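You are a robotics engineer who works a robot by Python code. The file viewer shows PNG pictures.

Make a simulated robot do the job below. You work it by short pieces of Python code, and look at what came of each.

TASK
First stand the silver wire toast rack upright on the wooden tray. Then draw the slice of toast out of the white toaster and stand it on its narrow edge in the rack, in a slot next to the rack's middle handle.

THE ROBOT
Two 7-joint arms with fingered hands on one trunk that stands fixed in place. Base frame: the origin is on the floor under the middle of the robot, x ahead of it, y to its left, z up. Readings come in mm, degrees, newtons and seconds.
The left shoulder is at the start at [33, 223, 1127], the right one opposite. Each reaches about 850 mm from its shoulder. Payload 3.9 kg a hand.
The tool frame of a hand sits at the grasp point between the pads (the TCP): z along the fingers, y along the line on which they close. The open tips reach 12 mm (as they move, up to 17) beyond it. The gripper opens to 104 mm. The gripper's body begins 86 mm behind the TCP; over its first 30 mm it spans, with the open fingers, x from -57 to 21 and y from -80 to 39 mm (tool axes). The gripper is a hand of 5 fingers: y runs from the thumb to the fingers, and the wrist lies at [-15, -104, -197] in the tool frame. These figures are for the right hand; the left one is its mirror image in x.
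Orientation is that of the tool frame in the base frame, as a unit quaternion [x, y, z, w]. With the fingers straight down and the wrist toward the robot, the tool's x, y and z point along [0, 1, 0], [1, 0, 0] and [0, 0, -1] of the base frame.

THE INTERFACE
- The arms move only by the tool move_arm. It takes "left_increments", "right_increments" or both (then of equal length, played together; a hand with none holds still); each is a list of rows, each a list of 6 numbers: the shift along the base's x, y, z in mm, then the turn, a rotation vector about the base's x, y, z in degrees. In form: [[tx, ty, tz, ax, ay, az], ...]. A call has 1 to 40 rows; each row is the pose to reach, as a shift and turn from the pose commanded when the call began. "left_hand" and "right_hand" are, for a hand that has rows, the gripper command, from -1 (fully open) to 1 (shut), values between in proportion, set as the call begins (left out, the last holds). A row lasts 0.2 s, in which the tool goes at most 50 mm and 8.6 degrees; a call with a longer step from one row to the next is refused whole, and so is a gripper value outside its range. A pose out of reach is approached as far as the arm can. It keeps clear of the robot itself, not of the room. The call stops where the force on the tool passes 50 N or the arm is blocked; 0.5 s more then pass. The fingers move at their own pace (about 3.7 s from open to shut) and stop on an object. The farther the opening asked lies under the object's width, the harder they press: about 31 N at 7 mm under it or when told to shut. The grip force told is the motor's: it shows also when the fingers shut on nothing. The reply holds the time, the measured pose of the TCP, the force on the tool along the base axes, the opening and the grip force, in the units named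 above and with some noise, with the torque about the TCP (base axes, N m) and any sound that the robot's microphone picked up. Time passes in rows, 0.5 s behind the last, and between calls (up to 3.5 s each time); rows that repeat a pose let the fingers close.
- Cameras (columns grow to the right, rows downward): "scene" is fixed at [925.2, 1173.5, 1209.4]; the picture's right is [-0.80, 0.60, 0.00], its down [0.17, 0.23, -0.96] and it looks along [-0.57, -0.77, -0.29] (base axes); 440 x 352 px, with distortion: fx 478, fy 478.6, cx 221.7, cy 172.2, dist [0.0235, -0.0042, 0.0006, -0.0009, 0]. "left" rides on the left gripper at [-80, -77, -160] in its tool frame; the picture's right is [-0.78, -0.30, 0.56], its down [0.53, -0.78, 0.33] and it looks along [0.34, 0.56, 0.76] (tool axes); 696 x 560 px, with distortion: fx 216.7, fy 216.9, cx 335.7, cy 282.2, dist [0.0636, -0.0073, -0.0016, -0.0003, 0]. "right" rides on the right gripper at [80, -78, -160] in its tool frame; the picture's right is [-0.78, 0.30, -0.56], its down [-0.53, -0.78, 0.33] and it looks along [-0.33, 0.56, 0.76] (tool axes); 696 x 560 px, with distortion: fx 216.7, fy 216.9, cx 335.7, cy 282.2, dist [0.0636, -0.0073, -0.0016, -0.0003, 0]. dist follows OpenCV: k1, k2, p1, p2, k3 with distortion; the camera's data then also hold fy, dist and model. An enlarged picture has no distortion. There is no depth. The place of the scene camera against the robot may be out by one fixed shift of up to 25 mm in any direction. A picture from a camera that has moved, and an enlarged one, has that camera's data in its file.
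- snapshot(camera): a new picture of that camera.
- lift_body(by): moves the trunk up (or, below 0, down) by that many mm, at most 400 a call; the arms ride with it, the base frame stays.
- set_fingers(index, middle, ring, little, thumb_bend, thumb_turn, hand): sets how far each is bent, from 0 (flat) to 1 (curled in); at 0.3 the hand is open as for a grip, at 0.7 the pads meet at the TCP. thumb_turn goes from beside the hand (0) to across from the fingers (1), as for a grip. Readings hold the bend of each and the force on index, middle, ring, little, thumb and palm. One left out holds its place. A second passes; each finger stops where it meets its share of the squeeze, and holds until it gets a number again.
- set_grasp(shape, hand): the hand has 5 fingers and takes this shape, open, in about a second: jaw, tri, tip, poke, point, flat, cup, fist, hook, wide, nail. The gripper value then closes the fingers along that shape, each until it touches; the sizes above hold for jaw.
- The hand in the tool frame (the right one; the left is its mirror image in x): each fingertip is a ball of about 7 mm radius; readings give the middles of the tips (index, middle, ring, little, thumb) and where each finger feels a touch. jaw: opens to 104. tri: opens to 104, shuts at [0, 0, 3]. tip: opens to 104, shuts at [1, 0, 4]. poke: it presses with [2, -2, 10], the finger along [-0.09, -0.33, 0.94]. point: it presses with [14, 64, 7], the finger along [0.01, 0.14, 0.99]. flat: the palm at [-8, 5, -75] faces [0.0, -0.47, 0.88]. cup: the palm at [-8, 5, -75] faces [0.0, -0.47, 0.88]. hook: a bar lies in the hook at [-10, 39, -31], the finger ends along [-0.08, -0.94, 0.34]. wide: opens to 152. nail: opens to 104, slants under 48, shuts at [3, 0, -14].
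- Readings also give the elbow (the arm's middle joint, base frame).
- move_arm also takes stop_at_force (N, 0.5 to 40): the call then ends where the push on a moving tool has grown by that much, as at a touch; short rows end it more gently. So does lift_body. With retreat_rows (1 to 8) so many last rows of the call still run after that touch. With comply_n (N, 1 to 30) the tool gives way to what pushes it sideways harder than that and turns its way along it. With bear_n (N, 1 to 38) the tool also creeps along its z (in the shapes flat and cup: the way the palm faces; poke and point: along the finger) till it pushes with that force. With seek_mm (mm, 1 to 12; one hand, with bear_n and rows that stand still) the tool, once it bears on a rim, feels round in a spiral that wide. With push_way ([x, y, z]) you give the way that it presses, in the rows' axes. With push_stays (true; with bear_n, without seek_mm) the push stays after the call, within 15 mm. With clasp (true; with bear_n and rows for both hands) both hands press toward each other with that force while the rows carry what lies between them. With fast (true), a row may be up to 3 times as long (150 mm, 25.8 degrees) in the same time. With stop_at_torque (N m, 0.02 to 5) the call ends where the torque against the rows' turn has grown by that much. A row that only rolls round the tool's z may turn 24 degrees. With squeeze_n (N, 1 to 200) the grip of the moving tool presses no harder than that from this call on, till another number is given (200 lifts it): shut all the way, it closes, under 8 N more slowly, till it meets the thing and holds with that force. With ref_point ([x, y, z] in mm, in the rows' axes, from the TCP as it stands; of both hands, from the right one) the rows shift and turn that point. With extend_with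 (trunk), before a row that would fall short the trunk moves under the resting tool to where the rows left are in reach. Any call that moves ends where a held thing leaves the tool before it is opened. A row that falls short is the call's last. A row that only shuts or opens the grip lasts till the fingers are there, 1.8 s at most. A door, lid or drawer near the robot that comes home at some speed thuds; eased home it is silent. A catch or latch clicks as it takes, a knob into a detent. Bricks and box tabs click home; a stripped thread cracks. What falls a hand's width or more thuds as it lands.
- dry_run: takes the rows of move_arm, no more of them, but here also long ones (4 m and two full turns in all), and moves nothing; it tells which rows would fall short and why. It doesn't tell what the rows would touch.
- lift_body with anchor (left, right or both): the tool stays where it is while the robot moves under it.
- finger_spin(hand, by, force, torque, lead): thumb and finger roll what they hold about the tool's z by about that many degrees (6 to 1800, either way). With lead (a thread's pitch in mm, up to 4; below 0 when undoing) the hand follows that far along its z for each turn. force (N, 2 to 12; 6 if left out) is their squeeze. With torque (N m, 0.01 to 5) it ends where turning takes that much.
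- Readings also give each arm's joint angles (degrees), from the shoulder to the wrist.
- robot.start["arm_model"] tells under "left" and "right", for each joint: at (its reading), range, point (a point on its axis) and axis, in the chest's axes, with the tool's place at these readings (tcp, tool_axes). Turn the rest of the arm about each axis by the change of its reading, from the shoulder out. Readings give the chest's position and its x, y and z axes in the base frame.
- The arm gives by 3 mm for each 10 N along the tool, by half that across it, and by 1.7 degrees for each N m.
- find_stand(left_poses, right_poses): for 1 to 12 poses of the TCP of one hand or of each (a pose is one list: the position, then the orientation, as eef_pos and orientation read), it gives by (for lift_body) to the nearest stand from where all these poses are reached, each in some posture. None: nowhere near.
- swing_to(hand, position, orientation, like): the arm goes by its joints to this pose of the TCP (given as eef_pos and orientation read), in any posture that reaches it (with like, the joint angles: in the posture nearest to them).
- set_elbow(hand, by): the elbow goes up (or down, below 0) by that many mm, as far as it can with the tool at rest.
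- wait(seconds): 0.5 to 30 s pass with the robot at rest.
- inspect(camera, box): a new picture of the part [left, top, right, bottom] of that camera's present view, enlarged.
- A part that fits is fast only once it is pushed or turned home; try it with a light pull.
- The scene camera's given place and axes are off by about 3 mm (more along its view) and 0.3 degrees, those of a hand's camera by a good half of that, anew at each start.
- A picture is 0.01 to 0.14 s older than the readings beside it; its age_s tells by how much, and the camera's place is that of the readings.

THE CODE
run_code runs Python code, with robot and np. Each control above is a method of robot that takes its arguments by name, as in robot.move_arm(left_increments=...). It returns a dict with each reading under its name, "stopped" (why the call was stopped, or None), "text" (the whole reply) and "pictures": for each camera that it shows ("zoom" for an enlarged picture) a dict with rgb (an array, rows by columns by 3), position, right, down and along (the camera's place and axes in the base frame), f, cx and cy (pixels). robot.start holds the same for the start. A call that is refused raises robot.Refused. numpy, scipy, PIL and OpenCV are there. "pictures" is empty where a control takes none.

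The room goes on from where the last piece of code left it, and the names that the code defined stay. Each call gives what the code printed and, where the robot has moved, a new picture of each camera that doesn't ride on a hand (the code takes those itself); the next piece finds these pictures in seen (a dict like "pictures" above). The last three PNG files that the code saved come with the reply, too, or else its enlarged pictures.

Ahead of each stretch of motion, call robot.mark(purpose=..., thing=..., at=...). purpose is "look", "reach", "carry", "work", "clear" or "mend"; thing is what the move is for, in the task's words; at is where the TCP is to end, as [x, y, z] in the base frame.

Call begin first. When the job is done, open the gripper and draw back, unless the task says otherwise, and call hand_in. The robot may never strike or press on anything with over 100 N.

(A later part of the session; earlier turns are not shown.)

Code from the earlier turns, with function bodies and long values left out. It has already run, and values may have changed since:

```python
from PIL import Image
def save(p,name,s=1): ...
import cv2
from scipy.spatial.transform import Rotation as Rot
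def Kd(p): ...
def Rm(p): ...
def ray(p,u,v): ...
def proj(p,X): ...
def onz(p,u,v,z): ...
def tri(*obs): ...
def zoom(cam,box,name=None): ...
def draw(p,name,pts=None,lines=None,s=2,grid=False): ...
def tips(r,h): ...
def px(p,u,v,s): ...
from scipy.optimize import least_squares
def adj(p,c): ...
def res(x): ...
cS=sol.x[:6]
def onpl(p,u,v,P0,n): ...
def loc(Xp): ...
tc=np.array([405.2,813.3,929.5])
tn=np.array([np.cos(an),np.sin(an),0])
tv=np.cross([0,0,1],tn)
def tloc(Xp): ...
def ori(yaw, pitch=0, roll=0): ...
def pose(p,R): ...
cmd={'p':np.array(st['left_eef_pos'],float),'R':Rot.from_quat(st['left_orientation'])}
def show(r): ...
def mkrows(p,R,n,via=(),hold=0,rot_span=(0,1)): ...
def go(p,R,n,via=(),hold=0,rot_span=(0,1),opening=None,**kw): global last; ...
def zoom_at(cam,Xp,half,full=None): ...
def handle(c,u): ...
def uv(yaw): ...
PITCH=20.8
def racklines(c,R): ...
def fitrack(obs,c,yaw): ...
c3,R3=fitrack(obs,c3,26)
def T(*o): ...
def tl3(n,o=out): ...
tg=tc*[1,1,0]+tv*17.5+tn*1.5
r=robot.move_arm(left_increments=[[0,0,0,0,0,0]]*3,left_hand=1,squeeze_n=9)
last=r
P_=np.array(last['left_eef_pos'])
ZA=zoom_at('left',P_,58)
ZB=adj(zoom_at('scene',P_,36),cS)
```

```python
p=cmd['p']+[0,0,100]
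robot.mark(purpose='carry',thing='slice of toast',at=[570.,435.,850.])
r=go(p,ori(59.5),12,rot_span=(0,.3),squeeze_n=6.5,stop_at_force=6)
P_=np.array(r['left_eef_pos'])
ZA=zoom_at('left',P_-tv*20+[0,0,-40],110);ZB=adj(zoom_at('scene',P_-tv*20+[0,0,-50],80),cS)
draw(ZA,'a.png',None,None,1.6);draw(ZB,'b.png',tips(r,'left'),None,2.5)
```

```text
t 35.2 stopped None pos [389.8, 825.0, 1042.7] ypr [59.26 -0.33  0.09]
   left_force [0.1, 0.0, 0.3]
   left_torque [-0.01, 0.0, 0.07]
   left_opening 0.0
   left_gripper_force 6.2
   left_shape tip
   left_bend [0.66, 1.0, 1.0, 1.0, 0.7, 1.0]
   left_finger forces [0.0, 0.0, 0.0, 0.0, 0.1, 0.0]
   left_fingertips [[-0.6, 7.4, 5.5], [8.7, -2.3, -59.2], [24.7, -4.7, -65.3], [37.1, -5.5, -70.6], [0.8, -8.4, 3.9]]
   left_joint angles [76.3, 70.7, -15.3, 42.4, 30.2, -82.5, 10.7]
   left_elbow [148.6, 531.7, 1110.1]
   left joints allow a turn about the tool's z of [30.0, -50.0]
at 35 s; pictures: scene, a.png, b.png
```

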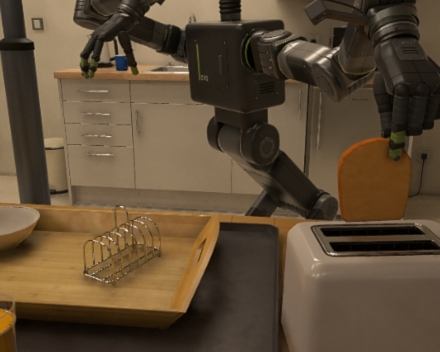

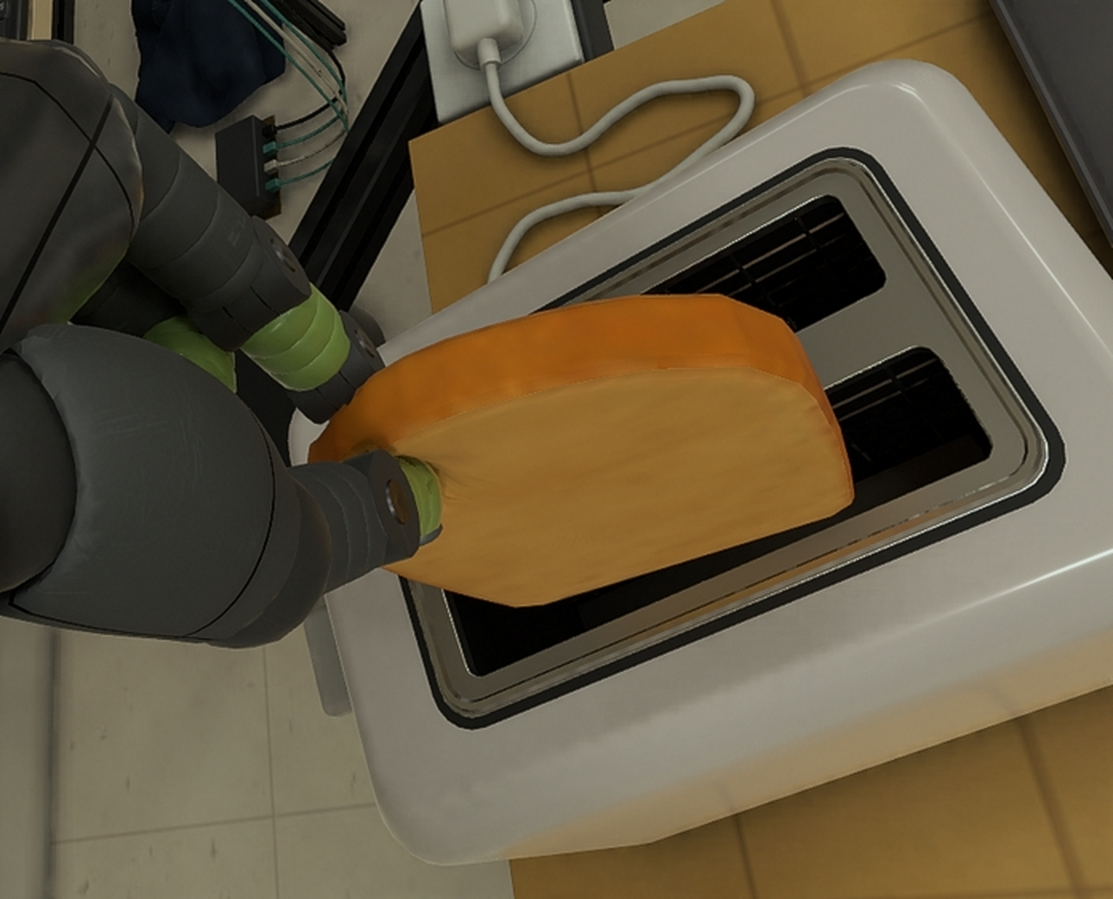

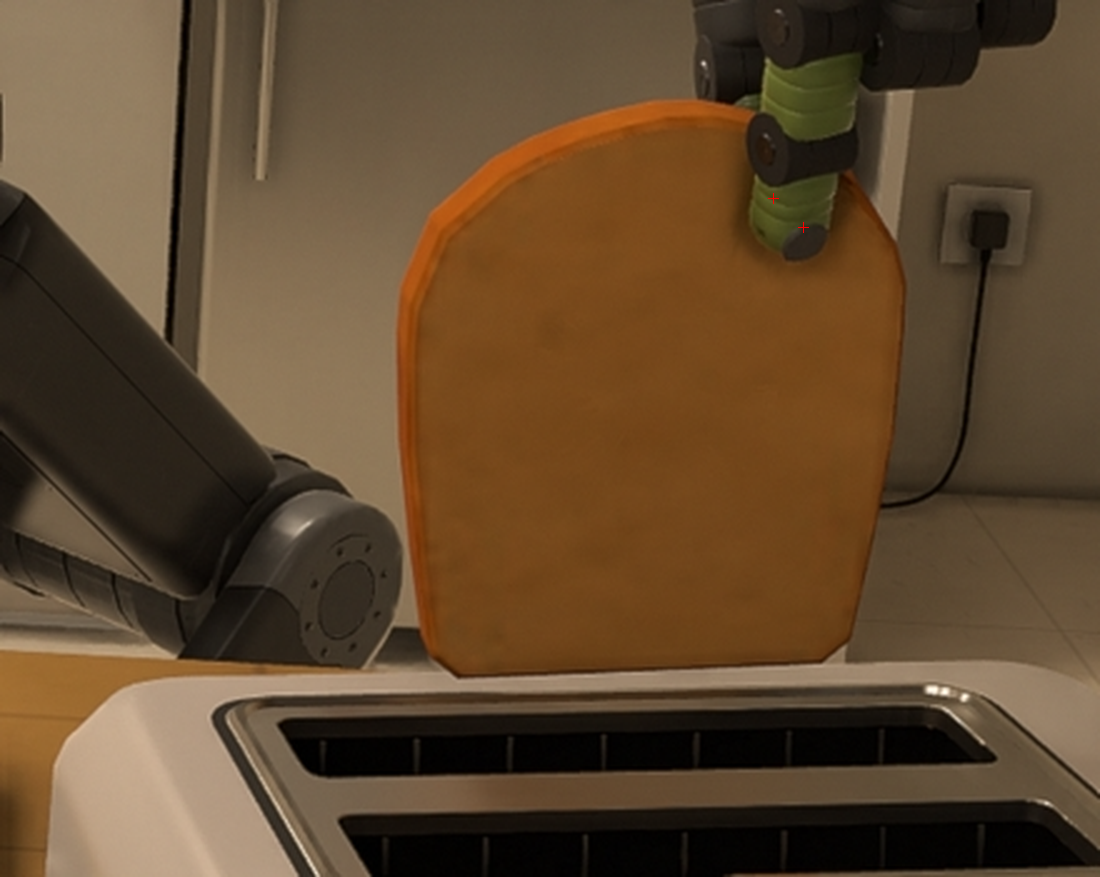

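```python
ZA5,ZB5,r5=ZA,ZB,last
def fittoast(obs,P0,yaw0,h=5.8):
    ns=list(obs)
    def f(x):
        R=Rot.from_euler('ZY',x[1:3],degrees=True);e=[]
        for i,n in enumerate(ns):
            for sgn,o in obs[n]:
                Xp=P0+R.apply([x[0]+sgn*h,x[3+2*i],x[4+2*i]])
                e+=list((proj(o[0],Xp)[0]-o[1:])*((Xp-o[0]['position'])@o[0]['along'])/o[0]['f'])
        return e
    s=least_squares(f,np.r_[0,yaw0,0,np.zeros(2*len(ns))])
    print(s.x[:3],np.abs(s.fun).max());print(dict(zip(ns,s.x[3:].reshape(-1,2))));return s.x
obs={'b1':[(1,px(ZB,458,677,2.5)),(-1,px(ZA,832,516,1.6))],
'b1u':[(1,px(ZB,432,653,2.5)),(-1,px(ZA,853,500,1.6))],
'b2':[(1,px(ZB,824,662,2.5)),(-1,px(ZA,535,606,1.6))],
'b2u':[(1,px(ZB,850,640,2.5)),(-1,px(ZA,510,606,1.6))],
's1':[(-1,px(ZB,430,215,2.5)),(1,px(ZA,781,319,1.6))],
's2':[(-1,px(ZB,494,157,2.5)),(1,px(ZA,720,295,1.6))]}
P0=tips(last,'left')[[0,4]].mean(0);print(P0)
xt=fittoast(obs,P0,55)
Rt=Rot.from_euler('ZY',xt[1:3],degrees=True);nt=Rt.apply([1,0,0])
outl=[(458,677),(432,653),(417,540),(410,420),(412,310),(440,232),(505,174),(570,144),(660,119),(700,117),(850,172),(880,212),(900,255),(906,295),(893,440),(874,545),(850,640),(824,662),(458,677)]
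TO=np.array([Rt.inv().apply(onpl(*px(ZB,u,v,2.5),P0+nt*(xt[0]+5.8),nt)-P0)[1:] for u,v in outl]);print(TO.T)
def toastlines(P,R,h=5.8):return [P+R.apply(np.c_[np.full(len(TO),s*h),TO]) for s in(1,-1)]
draw(ZA,'a.png',None,toastlines(P0+nt*xt[0],Rt),1.6)
```

```text
[ 389.47  824.65 1038.  ]
[-1.25 49.42  1.61] 5.590439146563112
{'b1': array([-53.39, -95.23]), 'b1u': array([-59.1 , -90.03]), 'b2': array([ 16.91, -90.13]), 'b2u': array([ 21.17, -85.2 ]), 's1': array([-67.83,  -4.81]), 's2': array([-59.71,   7.33])}
[[-54.46 -59.95 -64.79 -68.1  -69.48 -65.48 -54.37 -42.9  -26.87 -19.6    8.98  15.4   20.11  22.2   23.43  22.53  20.4   15.98 -54.46]
 [-95.65 -90.62 -66.64 -41.72 -19.36  -3.71   7.91  13.97  19.1   19.61   9.52   1.86  -6.47 -14.34 -43.54 -65.29 -85.42 -90.27 -95.65]]
at 35 s; pictures: a.png
```

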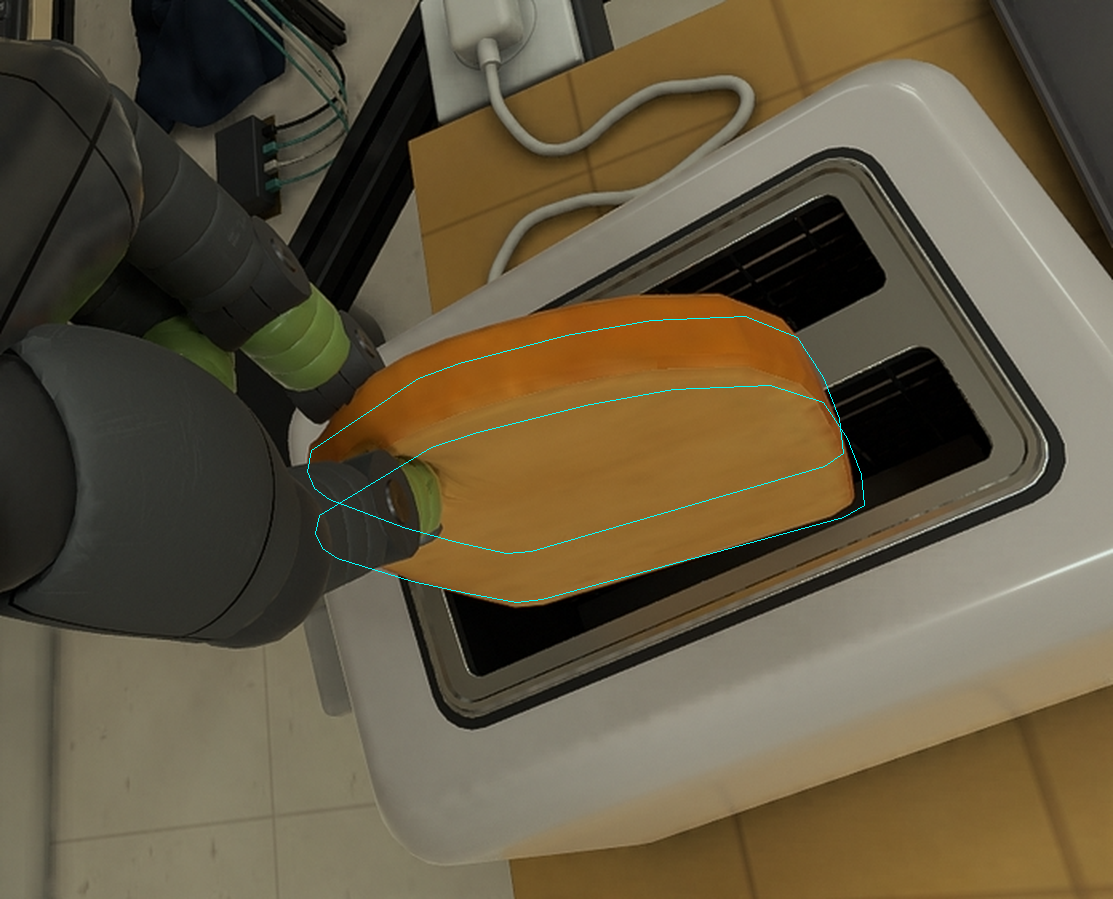

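```python
obs['s1']=[(-1,px(ZB,430,215,2.5)),(1,px(ZA,720,295,1.6))]
obs['s2']=[(-1,px(ZB,401,288,2.5)),(1,px(ZA,781,319,1.6))]
xt=fittoast(obs,P0,55)
Rt=Rot.from_euler('ZY',xt[1:3],degrees=True);nt=Rt.apply([1,0,0])
TO=np.array([Rt.inv().apply(onpl(*px(ZB,u,v,2.5),P0+nt*(xt[0]+5.8),nt)-P0)[1:] for u,v in outl]);print(TO.T)
draw(ZA,'a.png',None,toastlines(P0+nt*xt[0],Rt),1.6)
roll=np.degrees(np.arctan2(*(TO[-2]-TO[0])[::-1]));print('roll',roll)
ZB=adj(zoom_at('scene',[590,411,820],55),cS);draw(ZB,'b.png',None,racklines(c3,R3),2.5)
```

```text
[ 1.45 50.74  3.61] 1.416410971275276
{'b1': array([-53.42, -94.99]), 'b1u': array([-59.18, -89.75]), 'b2': array([ 17.08, -90.11]), 'b2u': array([ 21.3 , -85.13]), 's1': array([-64.75,  -2.44]), 's2': array([-69.36, -17.71])}
[[-54.64 -60.2  -65.25 -68.78 -70.34 -66.48 -55.49 -44.1  -28.13 -20.86   7.88  14.42  19.26  21.47  23.11  22.5   20.63  16.23 -54.64]
 [-95.21 -90.05 -65.7  -40.49 -17.97  -2.26   9.34  15.35  20.4   20.88  10.59   2.84  -5.59 -13.54 -43.06 -65.1  -85.54 -90.43 -95.21]]
roll 3.8573866638391667
at 35 s; pictures: a.png, b.png
```

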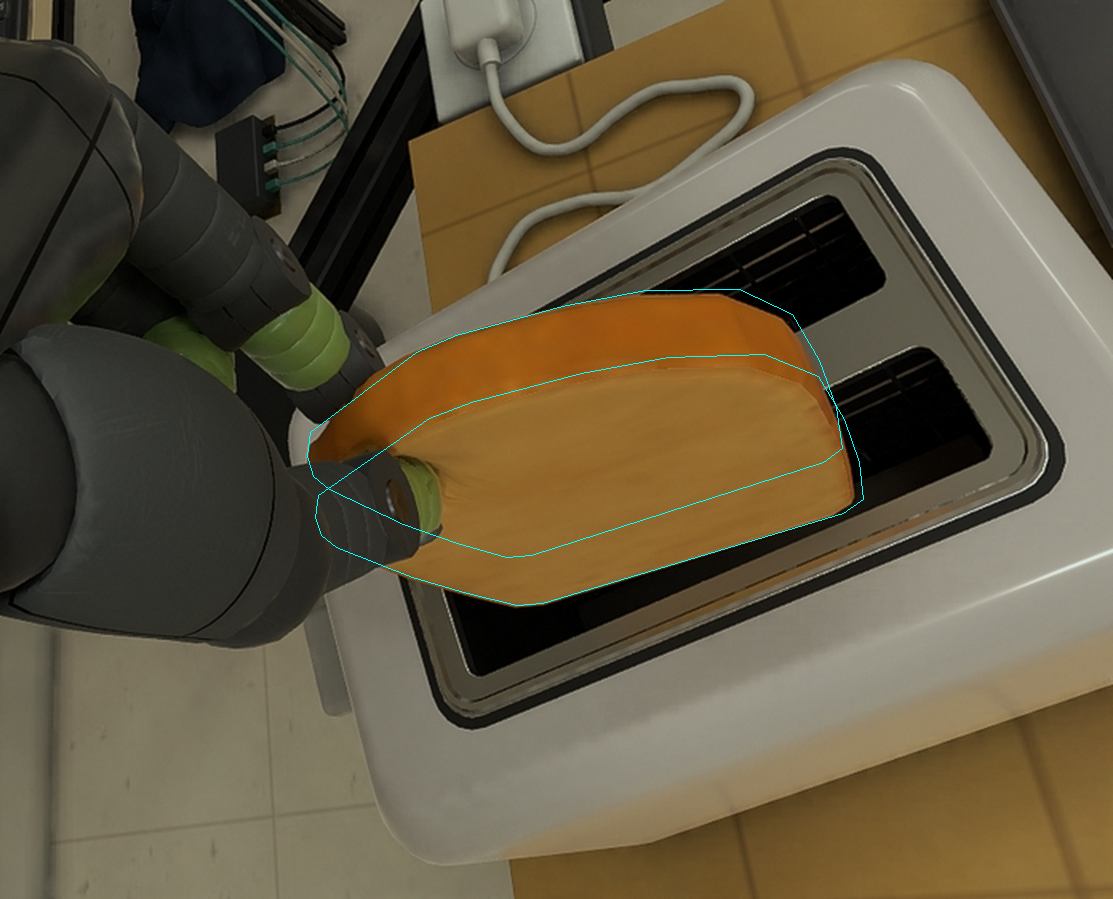

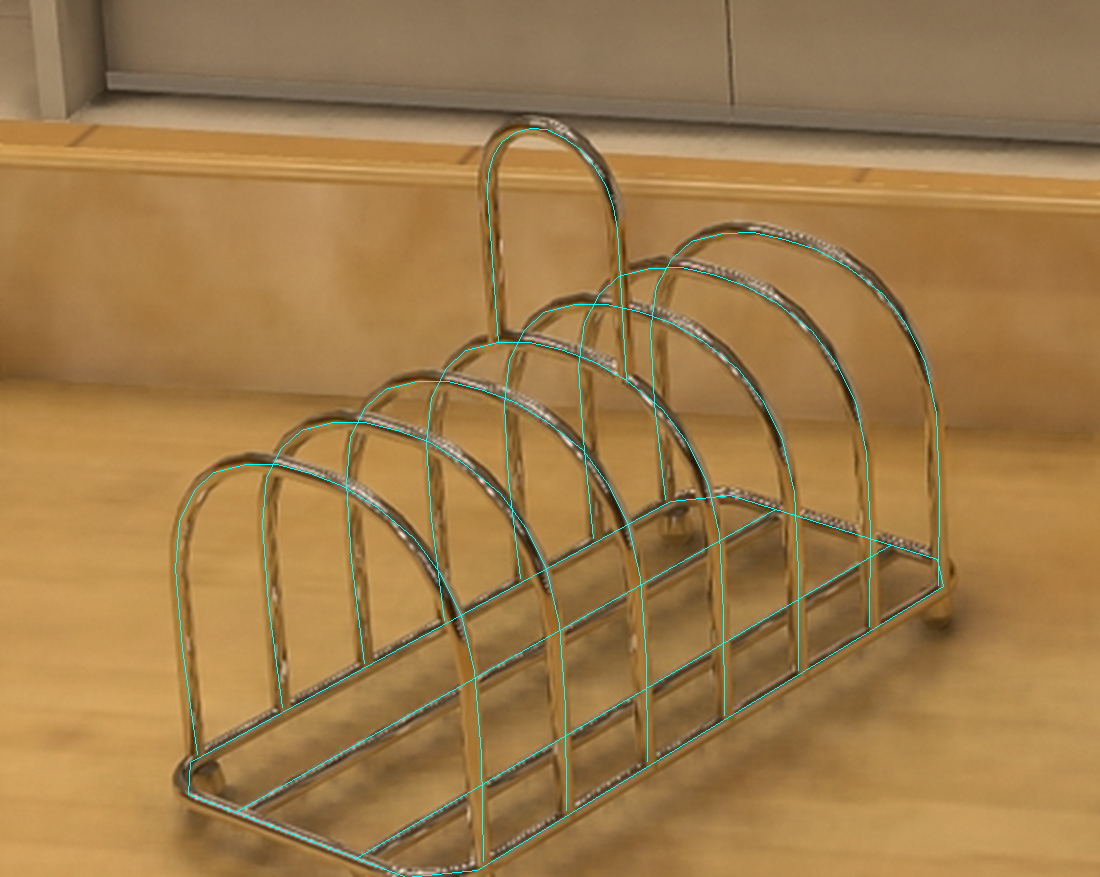

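```python
bm=(TO[0]+TO[-2])/2
Tp=P0+Rt.apply([xt[0],bm[0],bm[1]]);TR=Rt*Rot.from_euler('x',roll,degrees=True)
TO=Rot.from_euler('x',-roll,degrees=True).apply(np.c_[np.zeros(len(TO)),TO-bm])[:,1:]
def hand(r):return np.array(r['left_eef_pos'],float),Rot.from_quat(r['left_orientation'])
hP,hR=hand(last);inP=hR.inv().apply(Tp-hP);inR=hR.inv()*TR
Rr=Rot.from_euler('z',21.1,degrees=True);ur,vr=uv(21.1)
def target(zb,dv=4,du=-PITCH/2):
    tp=c3*[1,1,0]+ur*du+vr*dv+[0,0,zb];R=Rr*inR.inv();return tp-R.apply(inP),R
E,RE=target(894);S=cmd['p'].copy();via=[S+[25,-50,35],E+[-10,30,95]]
rows=np.array(mkrows(E,RE,19,via,rot_span=(.1,.9)))
print(E,target(773.4)[0]);print(np.c_[np.linalg.norm(rows[:,:2],axis=1),rows[:,2]].T)
d=robot.dry_run(left_increments=rows.tolist())['text'];print(d)
assert 'every row' in d and (rows[np.linalg.norm(rows[:,:2],axis=1)<220,2]>=0).all()
robot.mark(purpose='carry',thing='slice of toast',at=list(map(float,target(773.4)[0])))
r=go(E,RE,19,via,rot_span=(.1,.9))
def look(half=62,zc=900):
    global ZA,ZB
    hP,hR=hand(last);L=toastlines(hP+hR.apply(inP),hR*inR)
    ZA=zoom_at('left',hP+hR.apply(inP)+[0,0,20],100);ZB=adj(zoom_at('scene',[580,411,zc],half),cS)
    draw(ZA,'a.png',None,None,1.6);draw(ZB,'b.png',tips(last,'left')[[0,4]],L+racklines(c3,R3)[2:4],2.5);draw(ZA,'c.png',None,L+racklines(c3,R3),1.6)
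look(62,915)
```

```text
[566.42 434.6  990.03] [566.42 434.6  869.43]
[[  2.68  11.06  25.39  45.36  70.38  99.74 132.57 167.94 204.82 242.15 278.82 313.69 345.64 373.48 396.04 412.26 421.83 426.05 427.12]
 [  1.54   5.27   9.77  14.19  18.07  21.12  23.11  23.84  23.15  20.87  16.86  10.99   3.19  -6.55 -18.01 -30.41 -41.94 -50.07 -52.97]]
every row is in reach
left fingertips at the last pose, as now bent (base frame): [[573.0, 437.0, 985.0], [554.0, 443.0, 1047.0], [544.0, 456.0, 1052.0], [536.0, 466.0, 1057.0], [559.0, 431.0, 985.0]]
t 39.4 stopped None pos [566.3, 433.2, 989.2] ypr [29.76 -3.76 -4.19]
   left_force [-0.4, 0.4, -1.1]
   left_torque [0.02, 0.0, 0.04]
   left_opening 0.0
   left_gripper_force 6.6
   left_shape tip
   left_bend [0.66, 1.0, 1.0, 1.0, 0.7, 1.0]
   left_finger forces [0.0, 0.0, 0.0, 0.0, 0.1, 0.0]
   left_fingertips [[-0.6, 7.4, 5.5], [8.7, -2.3, -59.2], [24.7, -4.7, -65.3], [37.1, -5.5, -70.6], [0.8, -8.4, 3.9]]
   left_joint angles [55.2, 50.1, -19.5, 95.4, 35.8, -95.1, 41.2]
   left_elbow [208.8, 472.2, 1004.4]
   left joints allow a turn about the tool's z of [120.0, -120.0]
at 40 s; pictures: scene, a.png, b.png, c.png
```

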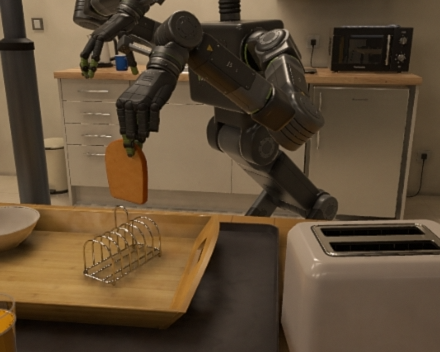

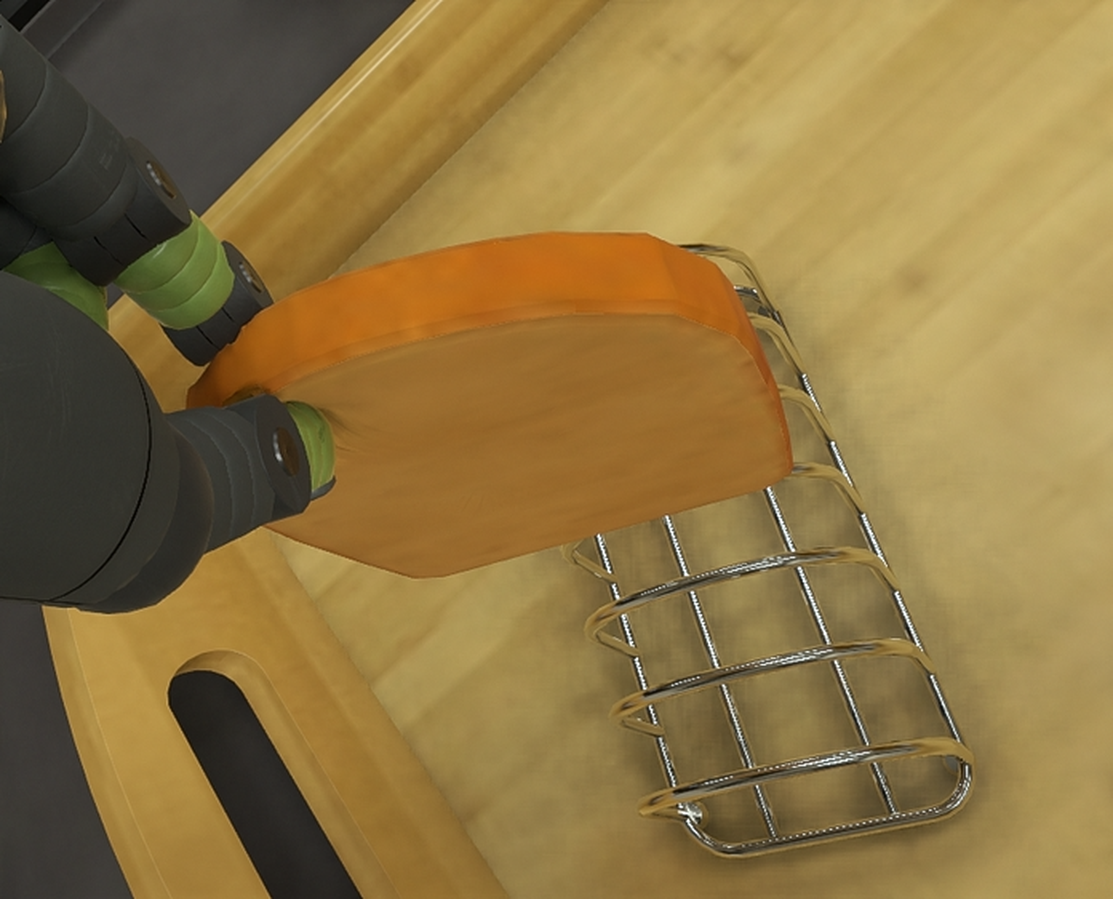

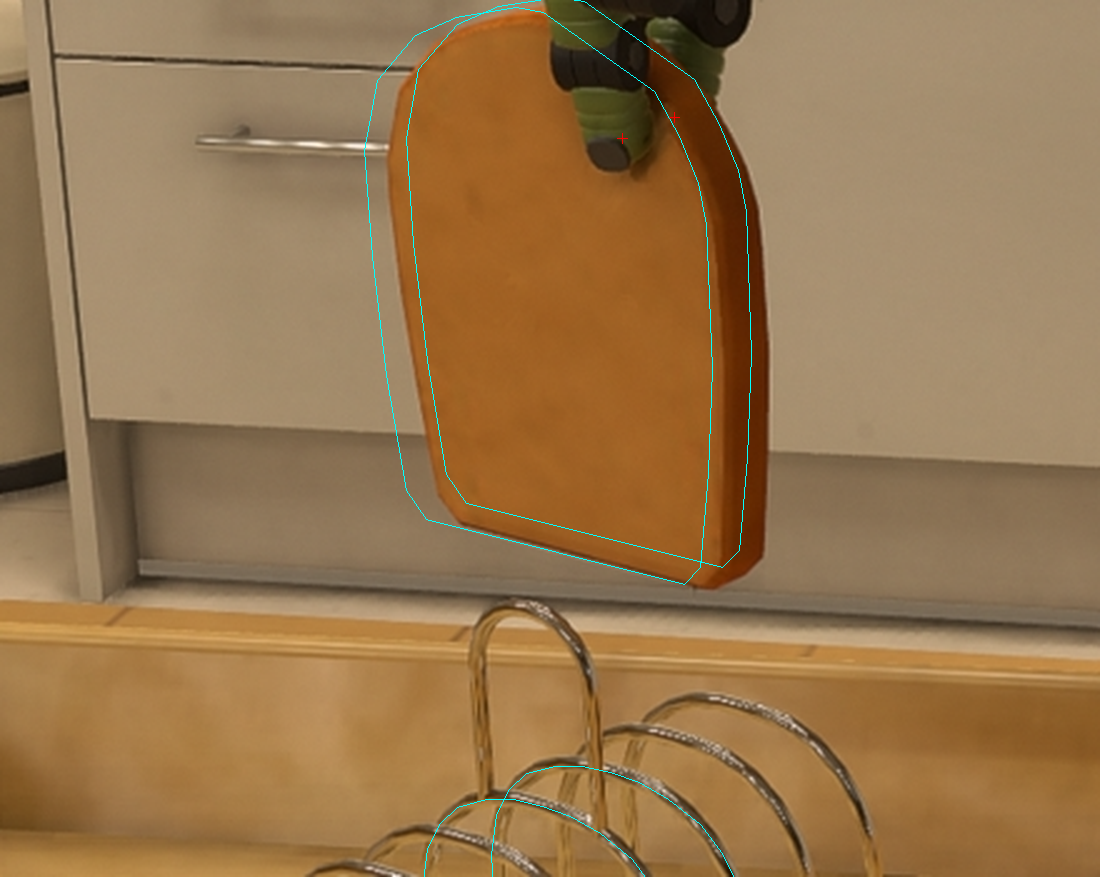

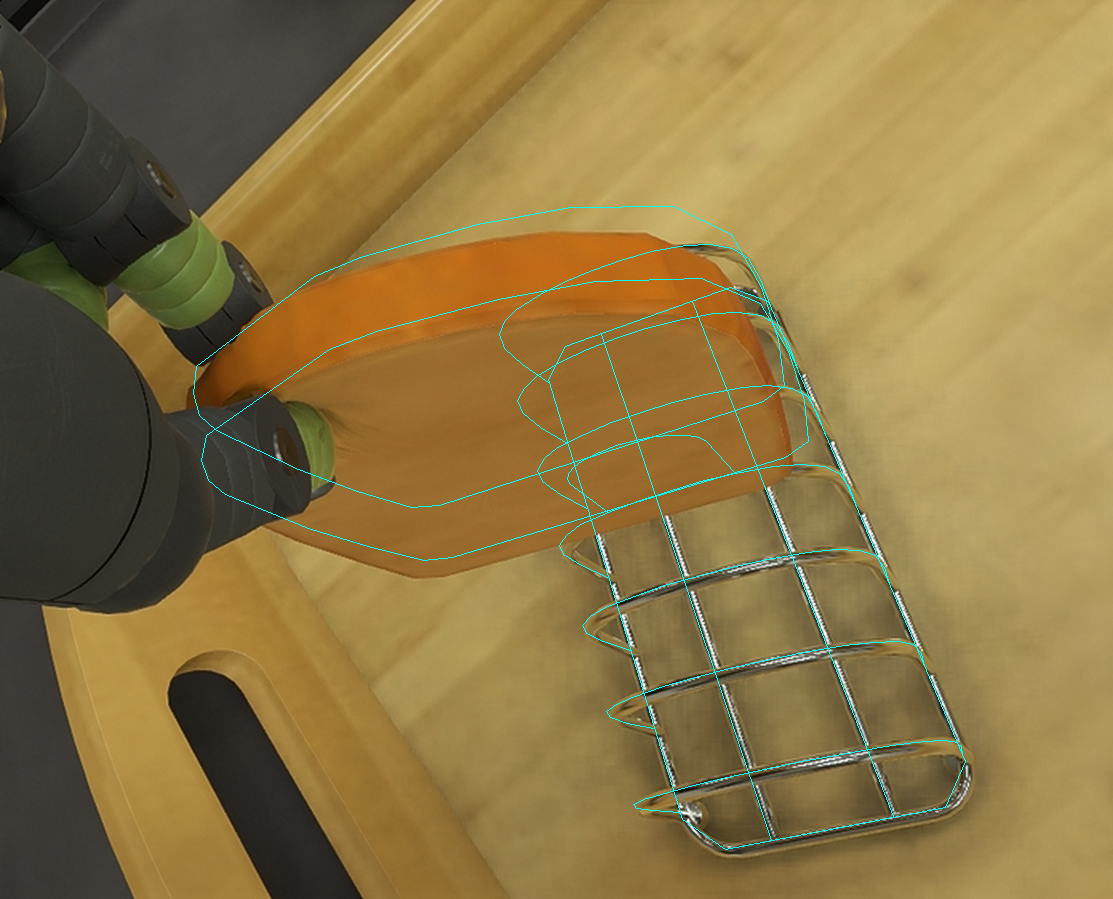

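```python
ZA6,ZB6,r6=ZA,ZB,last
ZC=adj(zoom_at('scene',[575,411,895],37),cS);draw(ZC,'c.png',None,None,2.5)
for nm,p,pts in(('A6',ZA6,[(600,450),(450,560),(780,470),(500,280),(500,200),(450,620),(850,400),(250,560)]),('B6',ZB6,[(550,350),(745,400),(850,400),(300,500)]),('A5',ZA5,[(600,500),(600,330),(600,200),(870,330)])):
    s=2.5 if nm[0]=='B' else 1.6
    hsv=cv2.cvtColor(cv2.GaussianBlur(p['rgb'].astype(np.uint8),(3,3),0).astype(np.float32)/255,cv2.COLOR_RGB2HSV)
    print(nm,[hsv[int(v/s),int(u/s)].round(2).tolist() for u,v in pts])
def sil(p,seed,hmax,smin,vmin=.12):
    hsv=cv2.cvtColor(p['rgb'].astype(np.float32)/255,cv2.COLOR_RGB2HSV)
    m=((hsv[...,0]<hmax)&(hsv[...,1]>smin)&(hsv[...,2]>vmin)).astype(np.uint8)
    m=cv2.morphologyEx(m,cv2.MORPH_OPEN,np.ones((5,5),np.uint8))
    n,lab=cv2.connectedComponents(m);m=(lab==lab[int(seed[1]),int(seed[0])]).astype(np.uint8)
    return max(cv2.findContours(m,cv2.RETR_EXTERNAL,cv2.CHAIN_APPROX_NONE)[0],key=len)[:,0].astype(float)
def showsil(p,c,name,s):
    im=cv2.resize(p['rgb'].astype(np.uint8),None,fx=s,fy=s)
    for u,v in c:cv2.circle(im,(int((u+.5)*s),int((v+.5)*s)),1,(0,255,255),-1)
    Image.fromarray(im).save(name)
cA6=sil(ZA6,(600/1.6,450/1.6),38,.55);cB6=sil(ZB6,(220,140),40,.58)
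showsil(ZA6,cA6[::4],'a.png',1.6);showsil(ZB6,cB6[::3],'b.png',2.5)
```

```text
A6 [[35.0, 0.699999988079071, 0.6000000238418579], [33.58000183105469, 0.7099999785423279, 0.6000000238418579], [32.72999954223633, 0.7200000286102295, 0.6000000238418579], [29.450000762939453, 0.8799999952316284, 0.7300000190734863], [42.86000061035156, 0.5400000214576721, 0.7099999785423279], [44.0, 0.5199999809265137, 0.6800000071525574], [45.380001068115234, 0.4399999976158142, 0.6899999976158142], [39.81999969482422, 0.6399999856948853, 0.6800000071525574]]
B6 [[29.520000457763672, 0.7699999809265137, 0.6299999952316284], [23.229999542236328, 0.9900000095367432, 0.3700000047683716], [34.290000915527344, 0.33000001311302185, 0.6600000262260437], [32.83000183105469, 0.3799999952316284, 0.550000011920929]]
A5 [[35.04999923706055, 0.6899999976158142, 0.5799999833106995], [28.469999313354492, 0.8899999856948853, 0.6000000238418579], [50.529998779296875, 0.18000000715255737, 0.41999998688697815], [48.0, 0.2199999988079071, 0.36000001430511475]]
at 40 s; pictures: c.png, a.png, b.png
```

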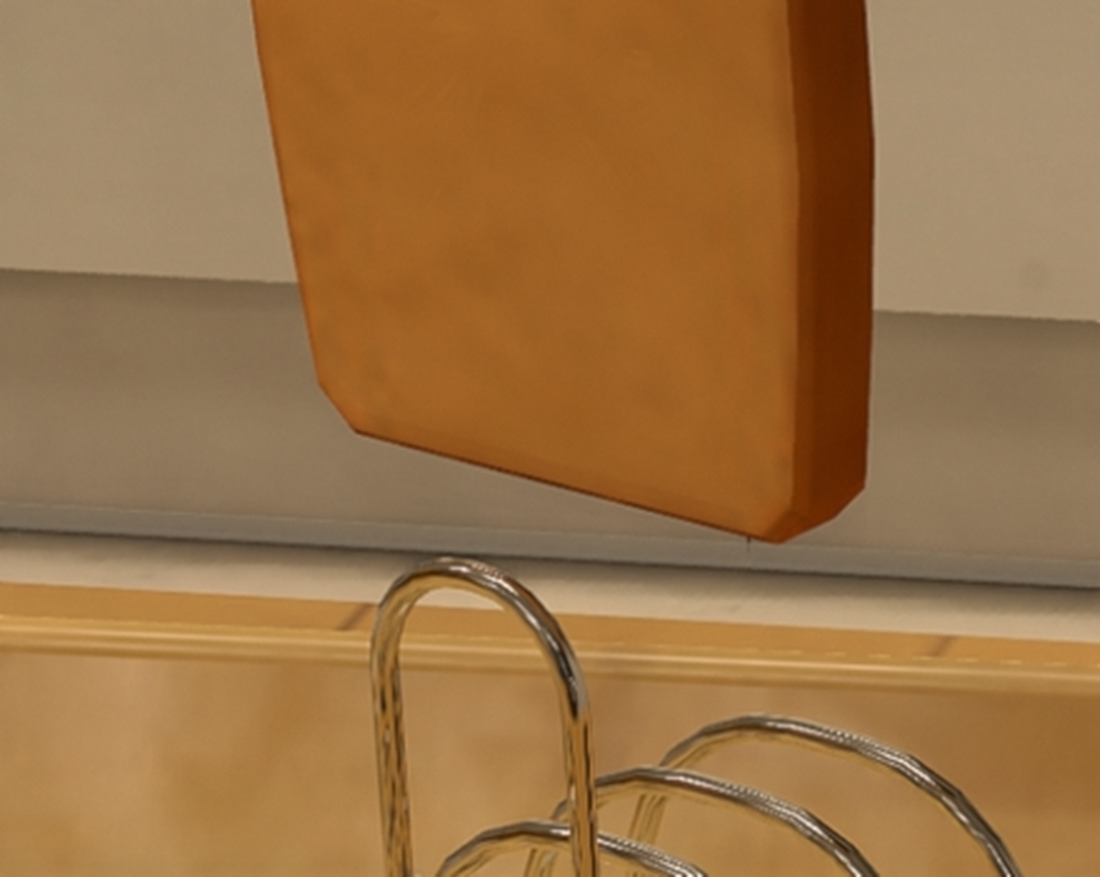

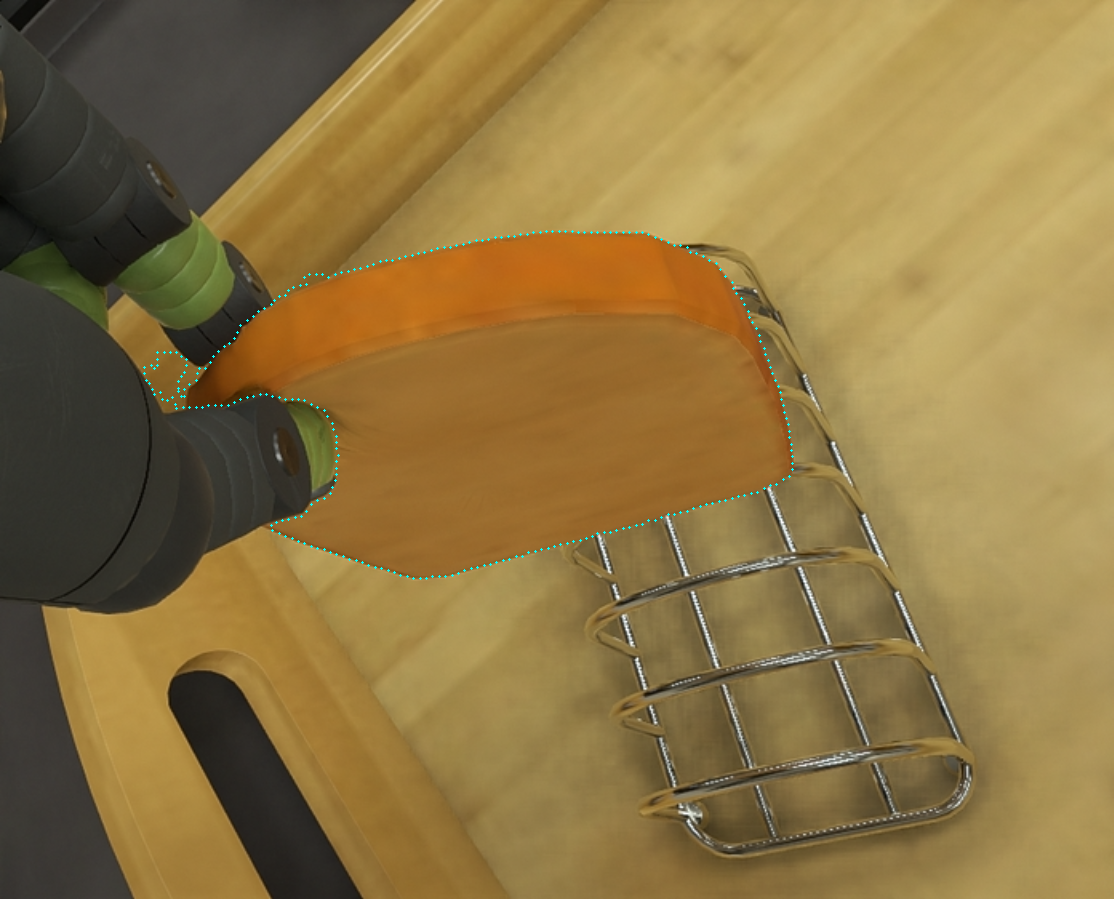

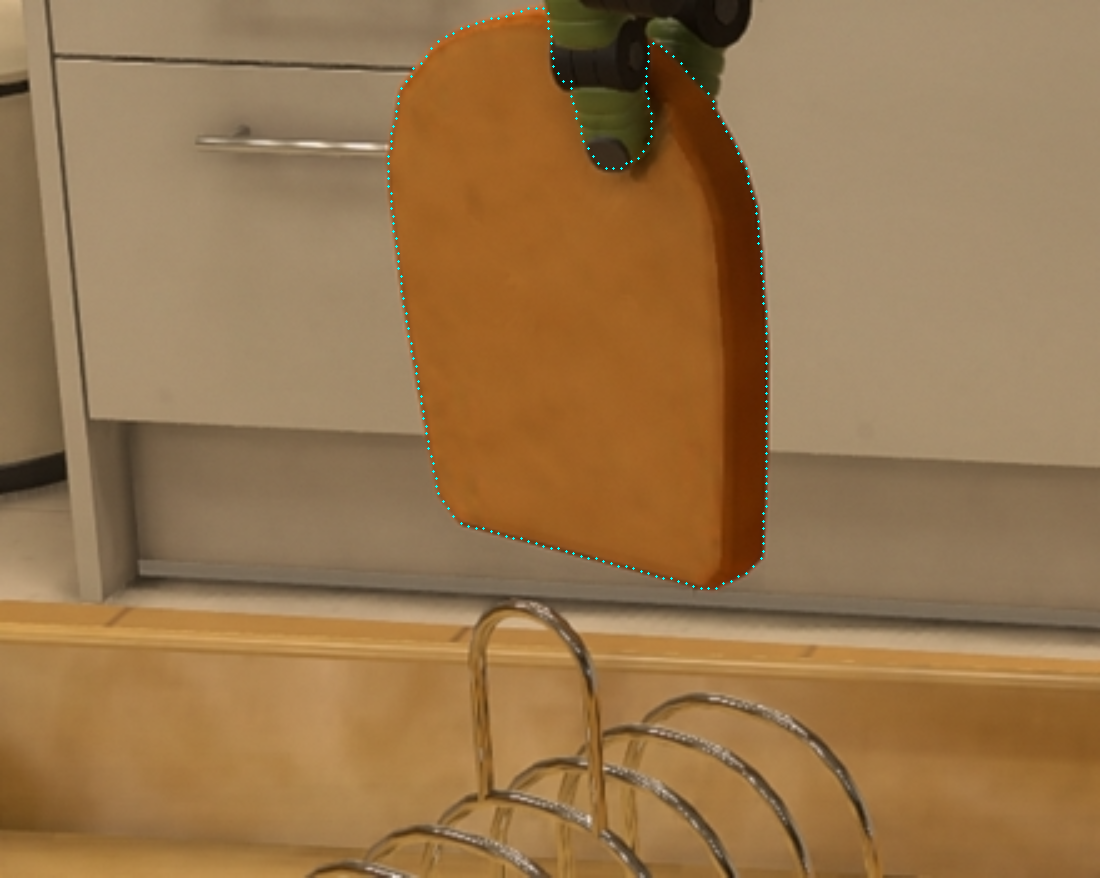

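```python
from scipy.spatial import ConvexHull
cA5=sil(ZA5,(600/1.6,500/1.6),38,.55);cB5=sil(ZB5,(260,160),40,.58)
def keep(c,s,excl):
    H=ConvexHull(c);d=(c@H.equations[:,:2].T+H.equations[:,2]).max(1);m=d>-2.5
    for x0,y0,x1,y1 in excl:m&=~((c[:,0]*s>x0)&(c[:,0]*s<x1)&(c[:,1]*s>y0)&(c[:,1]*s<y1))
    return c[m][::4]
D5=[(ZA5,keep(cA5,1.6,[(0,0,450,575)])),(ZB5,keep(cB5,2.5,[(720,0,870,270)]))]
D6=[(ZA6,keep(cA6,1.6,[(0,0,350,535)])),(ZB6,keep(cB6,2.5,[(535,0,725,180)]))]
def verts(O,h):return np.r_[np.c_[np.full(len(O),h),O],np.c_[np.full(len(O),-h),O]]
def silres(D,V):
    e=[]
    for p,c in D:
        H=ConvexHull(proj(p,V));sc=((V.mean(0)-p['position'])@p['along'])/p['f']
        e+=list(((c@H.equations[:,:2].T+H.equations[:,2]).max(1)+.3)*sc)
    return e
def PR(x):return x[:3],Rot.from_euler('ZYX',x[3:6],degrees=True)
O0=TO[:-1].copy();N=len(O0)
pc=[(0,px(ZC,356,433,2.5)),(1,px(ZC,319,383,2.5)),(N-1,px(ZC,779,543,2.5)),(2*N-1,px(ZC,832,519,2.5)),(2*N-2,px(ZC,865,488,2.5))]
def f(x):
    O=O0+x[13:].reshape(-1,2);V=verts(O,x[12]);e=list(x[13:]*.35)
    p,R=PR(x[:6]);e+=list(.5*np.array(silres(D5,p+R.apply(V))))
    p,R=PR(x[6:12]);W=p+R.apply(V);e+=silres(D6,W)
    for i,o in pc:e+=list((proj(o[0],W[i])[0]-o[1:])*.3*3)
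    e+=[20*O[0,1],20*O[-1,1],20*(O[0,0]+O[-1,0])]
    return e
hP,hR=hand(last)
x0=np.r_[Tp,TR.as_euler('ZYX',degrees=True),hP+hR.apply(inP)-4*ur,(hR*inR).as_euler('ZYX',degrees=True),5.,np.zeros(2*N)]
s=least_squares(f,x0,loss='soft_l1',f_scale=.5,max_nfev=60)
print(s.x[:6],s.x[6:12],s.x[12],np.std(s.fun))
O1=O0+s.x[13:].reshape(-1,2);h1=s.x[12];print(O1.T)
p6,R6=PR(s.x[6:12]);print('in rack frame',Rr.inv().apply(p6-c3))
TO=np.r_[O1,O1[:1]]
draw(ZA6,'a.png',None,toastlines(p6,R6,h1),1.6);draw(ZC,'b.png',None,toastlines(p6,R6,h1)+racklines(c3,R3),2.5)
```

```text
[401.17 808.9  944.94  51.18   3.8    3.34] [572.05 412.26 891.38  19.85   1.66   0.14] 5.223030288420199 0.22921723040736208
[[-35.06 -40.84 -44.04 -46.36 -46.54 -40.46 -29.18 -17.94  -2.09   7.33  34.03  39.5   43.98  45.36  45.31  43.05  40.37  35.06]
 [ -0.     5.54  30.35  55.41  78.05  94.55 105.33 110.6  114.74 114.6  101.61  92.98  84.43  76.38  47.08  24.87   4.76  -0.  ]]
in rack frame [-14.44   6.82 119.91]
at 40 s; pictures: a.png, b.png
```

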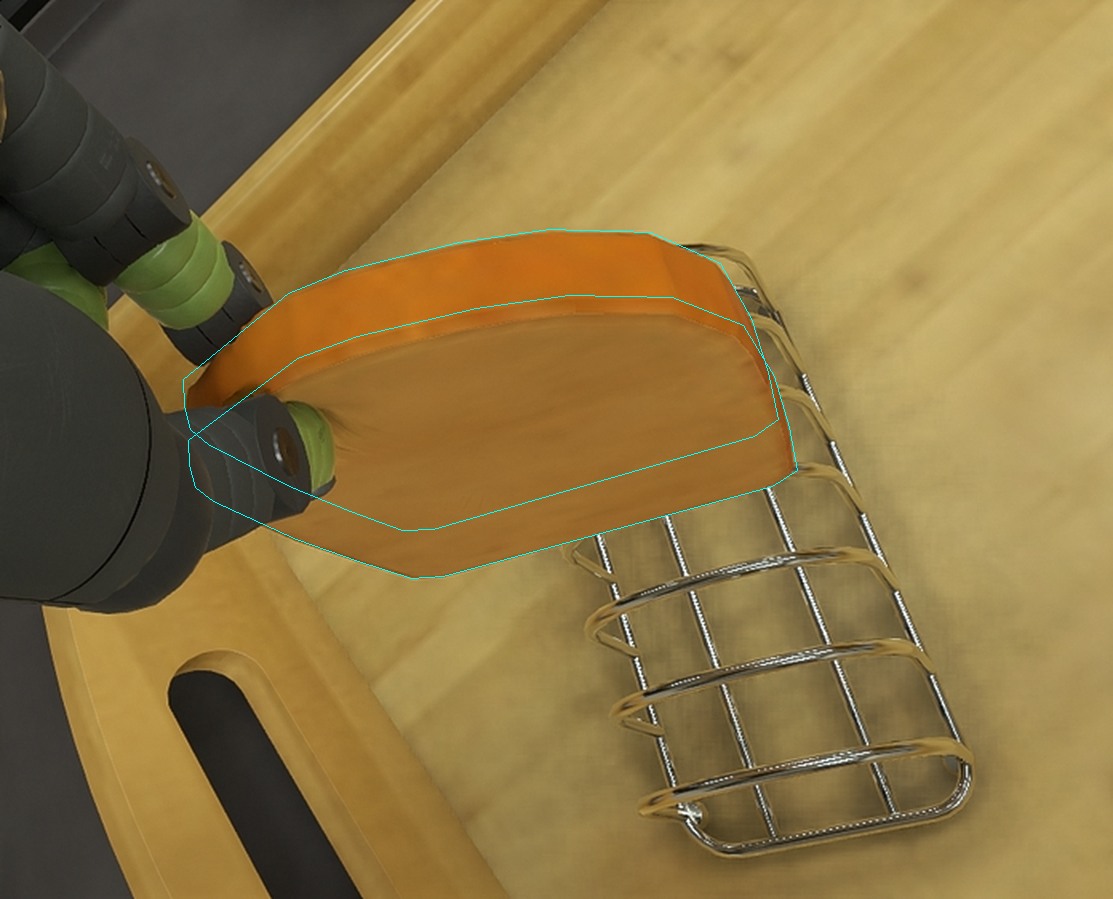

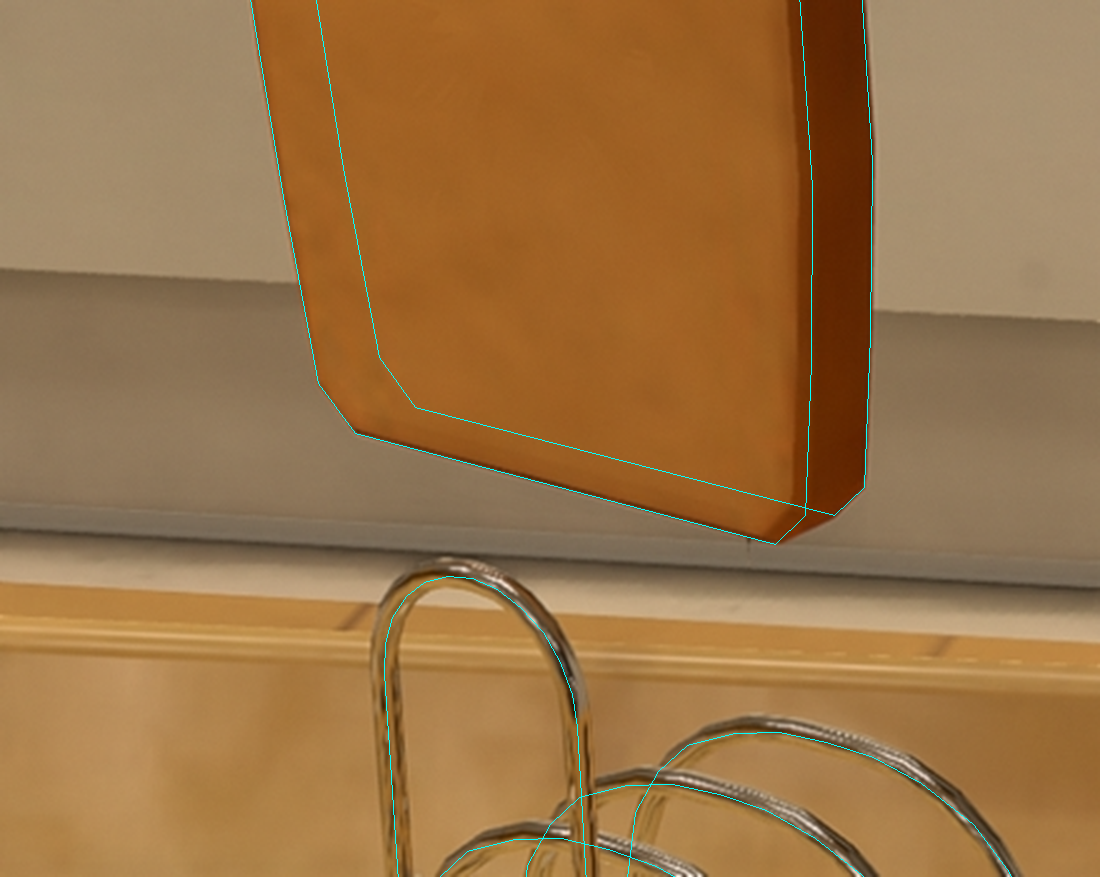

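```python
def correct(pT,RT,zb,du=-10.6,dv=5.5,gain=1.45):
    y,pi,ro=RT.as_euler('ZYX',degrees=True)
    dR=Rot.from_rotvec(np.radians((21.1-y)*np.array([0,0,1])-gain*pi*vr-ro*ur))
    Pn=pT+RT.apply([0,24.5,92]);Pd=c3*[1,1,0]+ur*du+vr*(dv+24.5)+[0,0,zb+92]
    return cmd['p']+(Pd-Pn),dR*cmd['R']
print('pinch in rack frame',Rr.inv().apply(tips(last,'left')[[0,4]]-c3))
p,R=correct(p6,R6,846);print(p-cmd['p'])
r=go(p,R,8,via=[p+[0,0,35]],rot_span=(0,.8),stop_at_force=3)
ZA=zoom_at('left',[576,412,866],100);ZB=adj(zoom_at('scene',[578,411,880],58),cS)
cA=sil(ZA,(600/1.6,450/1.6),38,.55);cB=sil(ZB,(220,110),32.5,.68)
showsil(ZA,cA[::4],'a.png',1.6);showsil(ZB,cB[::3],'b.png',2.5)
```

```text
pinch in rack frame [[ -4.47  28.6  212.79]
 [-20.38  27.71 213.24]]
[  0.97  -0.73 -45.4 ]
t 42.0 stopped None pos [566.8, 434.2, 944.5] ypr [30.75 -6.01 -4.77]
   left_force [-0.4, -0.4, -0.1]
   left_torque [0.0, -0.05, -0.02]
   left_opening 0.0
   left_gripper_force 6.1
   left_shape tip
   left_bend [0.66, 1.0, 1.0, 1.0, 0.7, 1.0]
   left_finger forces [0.0, 0.0, 0.0, 0.0, 0.1, 0.1]
   left_fingertips [[-0.6, 7.4, 5.5], [8.7, -2.3, -59.2], [24.7, -4.7, -65.3], [37.1, -5.5, -70.6], [0.8, -8.4, 3.9]]
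   left_joint angles [47.3, 51.4, -19.6, 97.9, 32.9, -87.8, 45.8]
   left_elbow [188.8, 473.9, 982.8]
   left joints allow a turn about the tool's z of [130.0, -50.0]
at 42 s; pictures: scene, a.png, b.png
```

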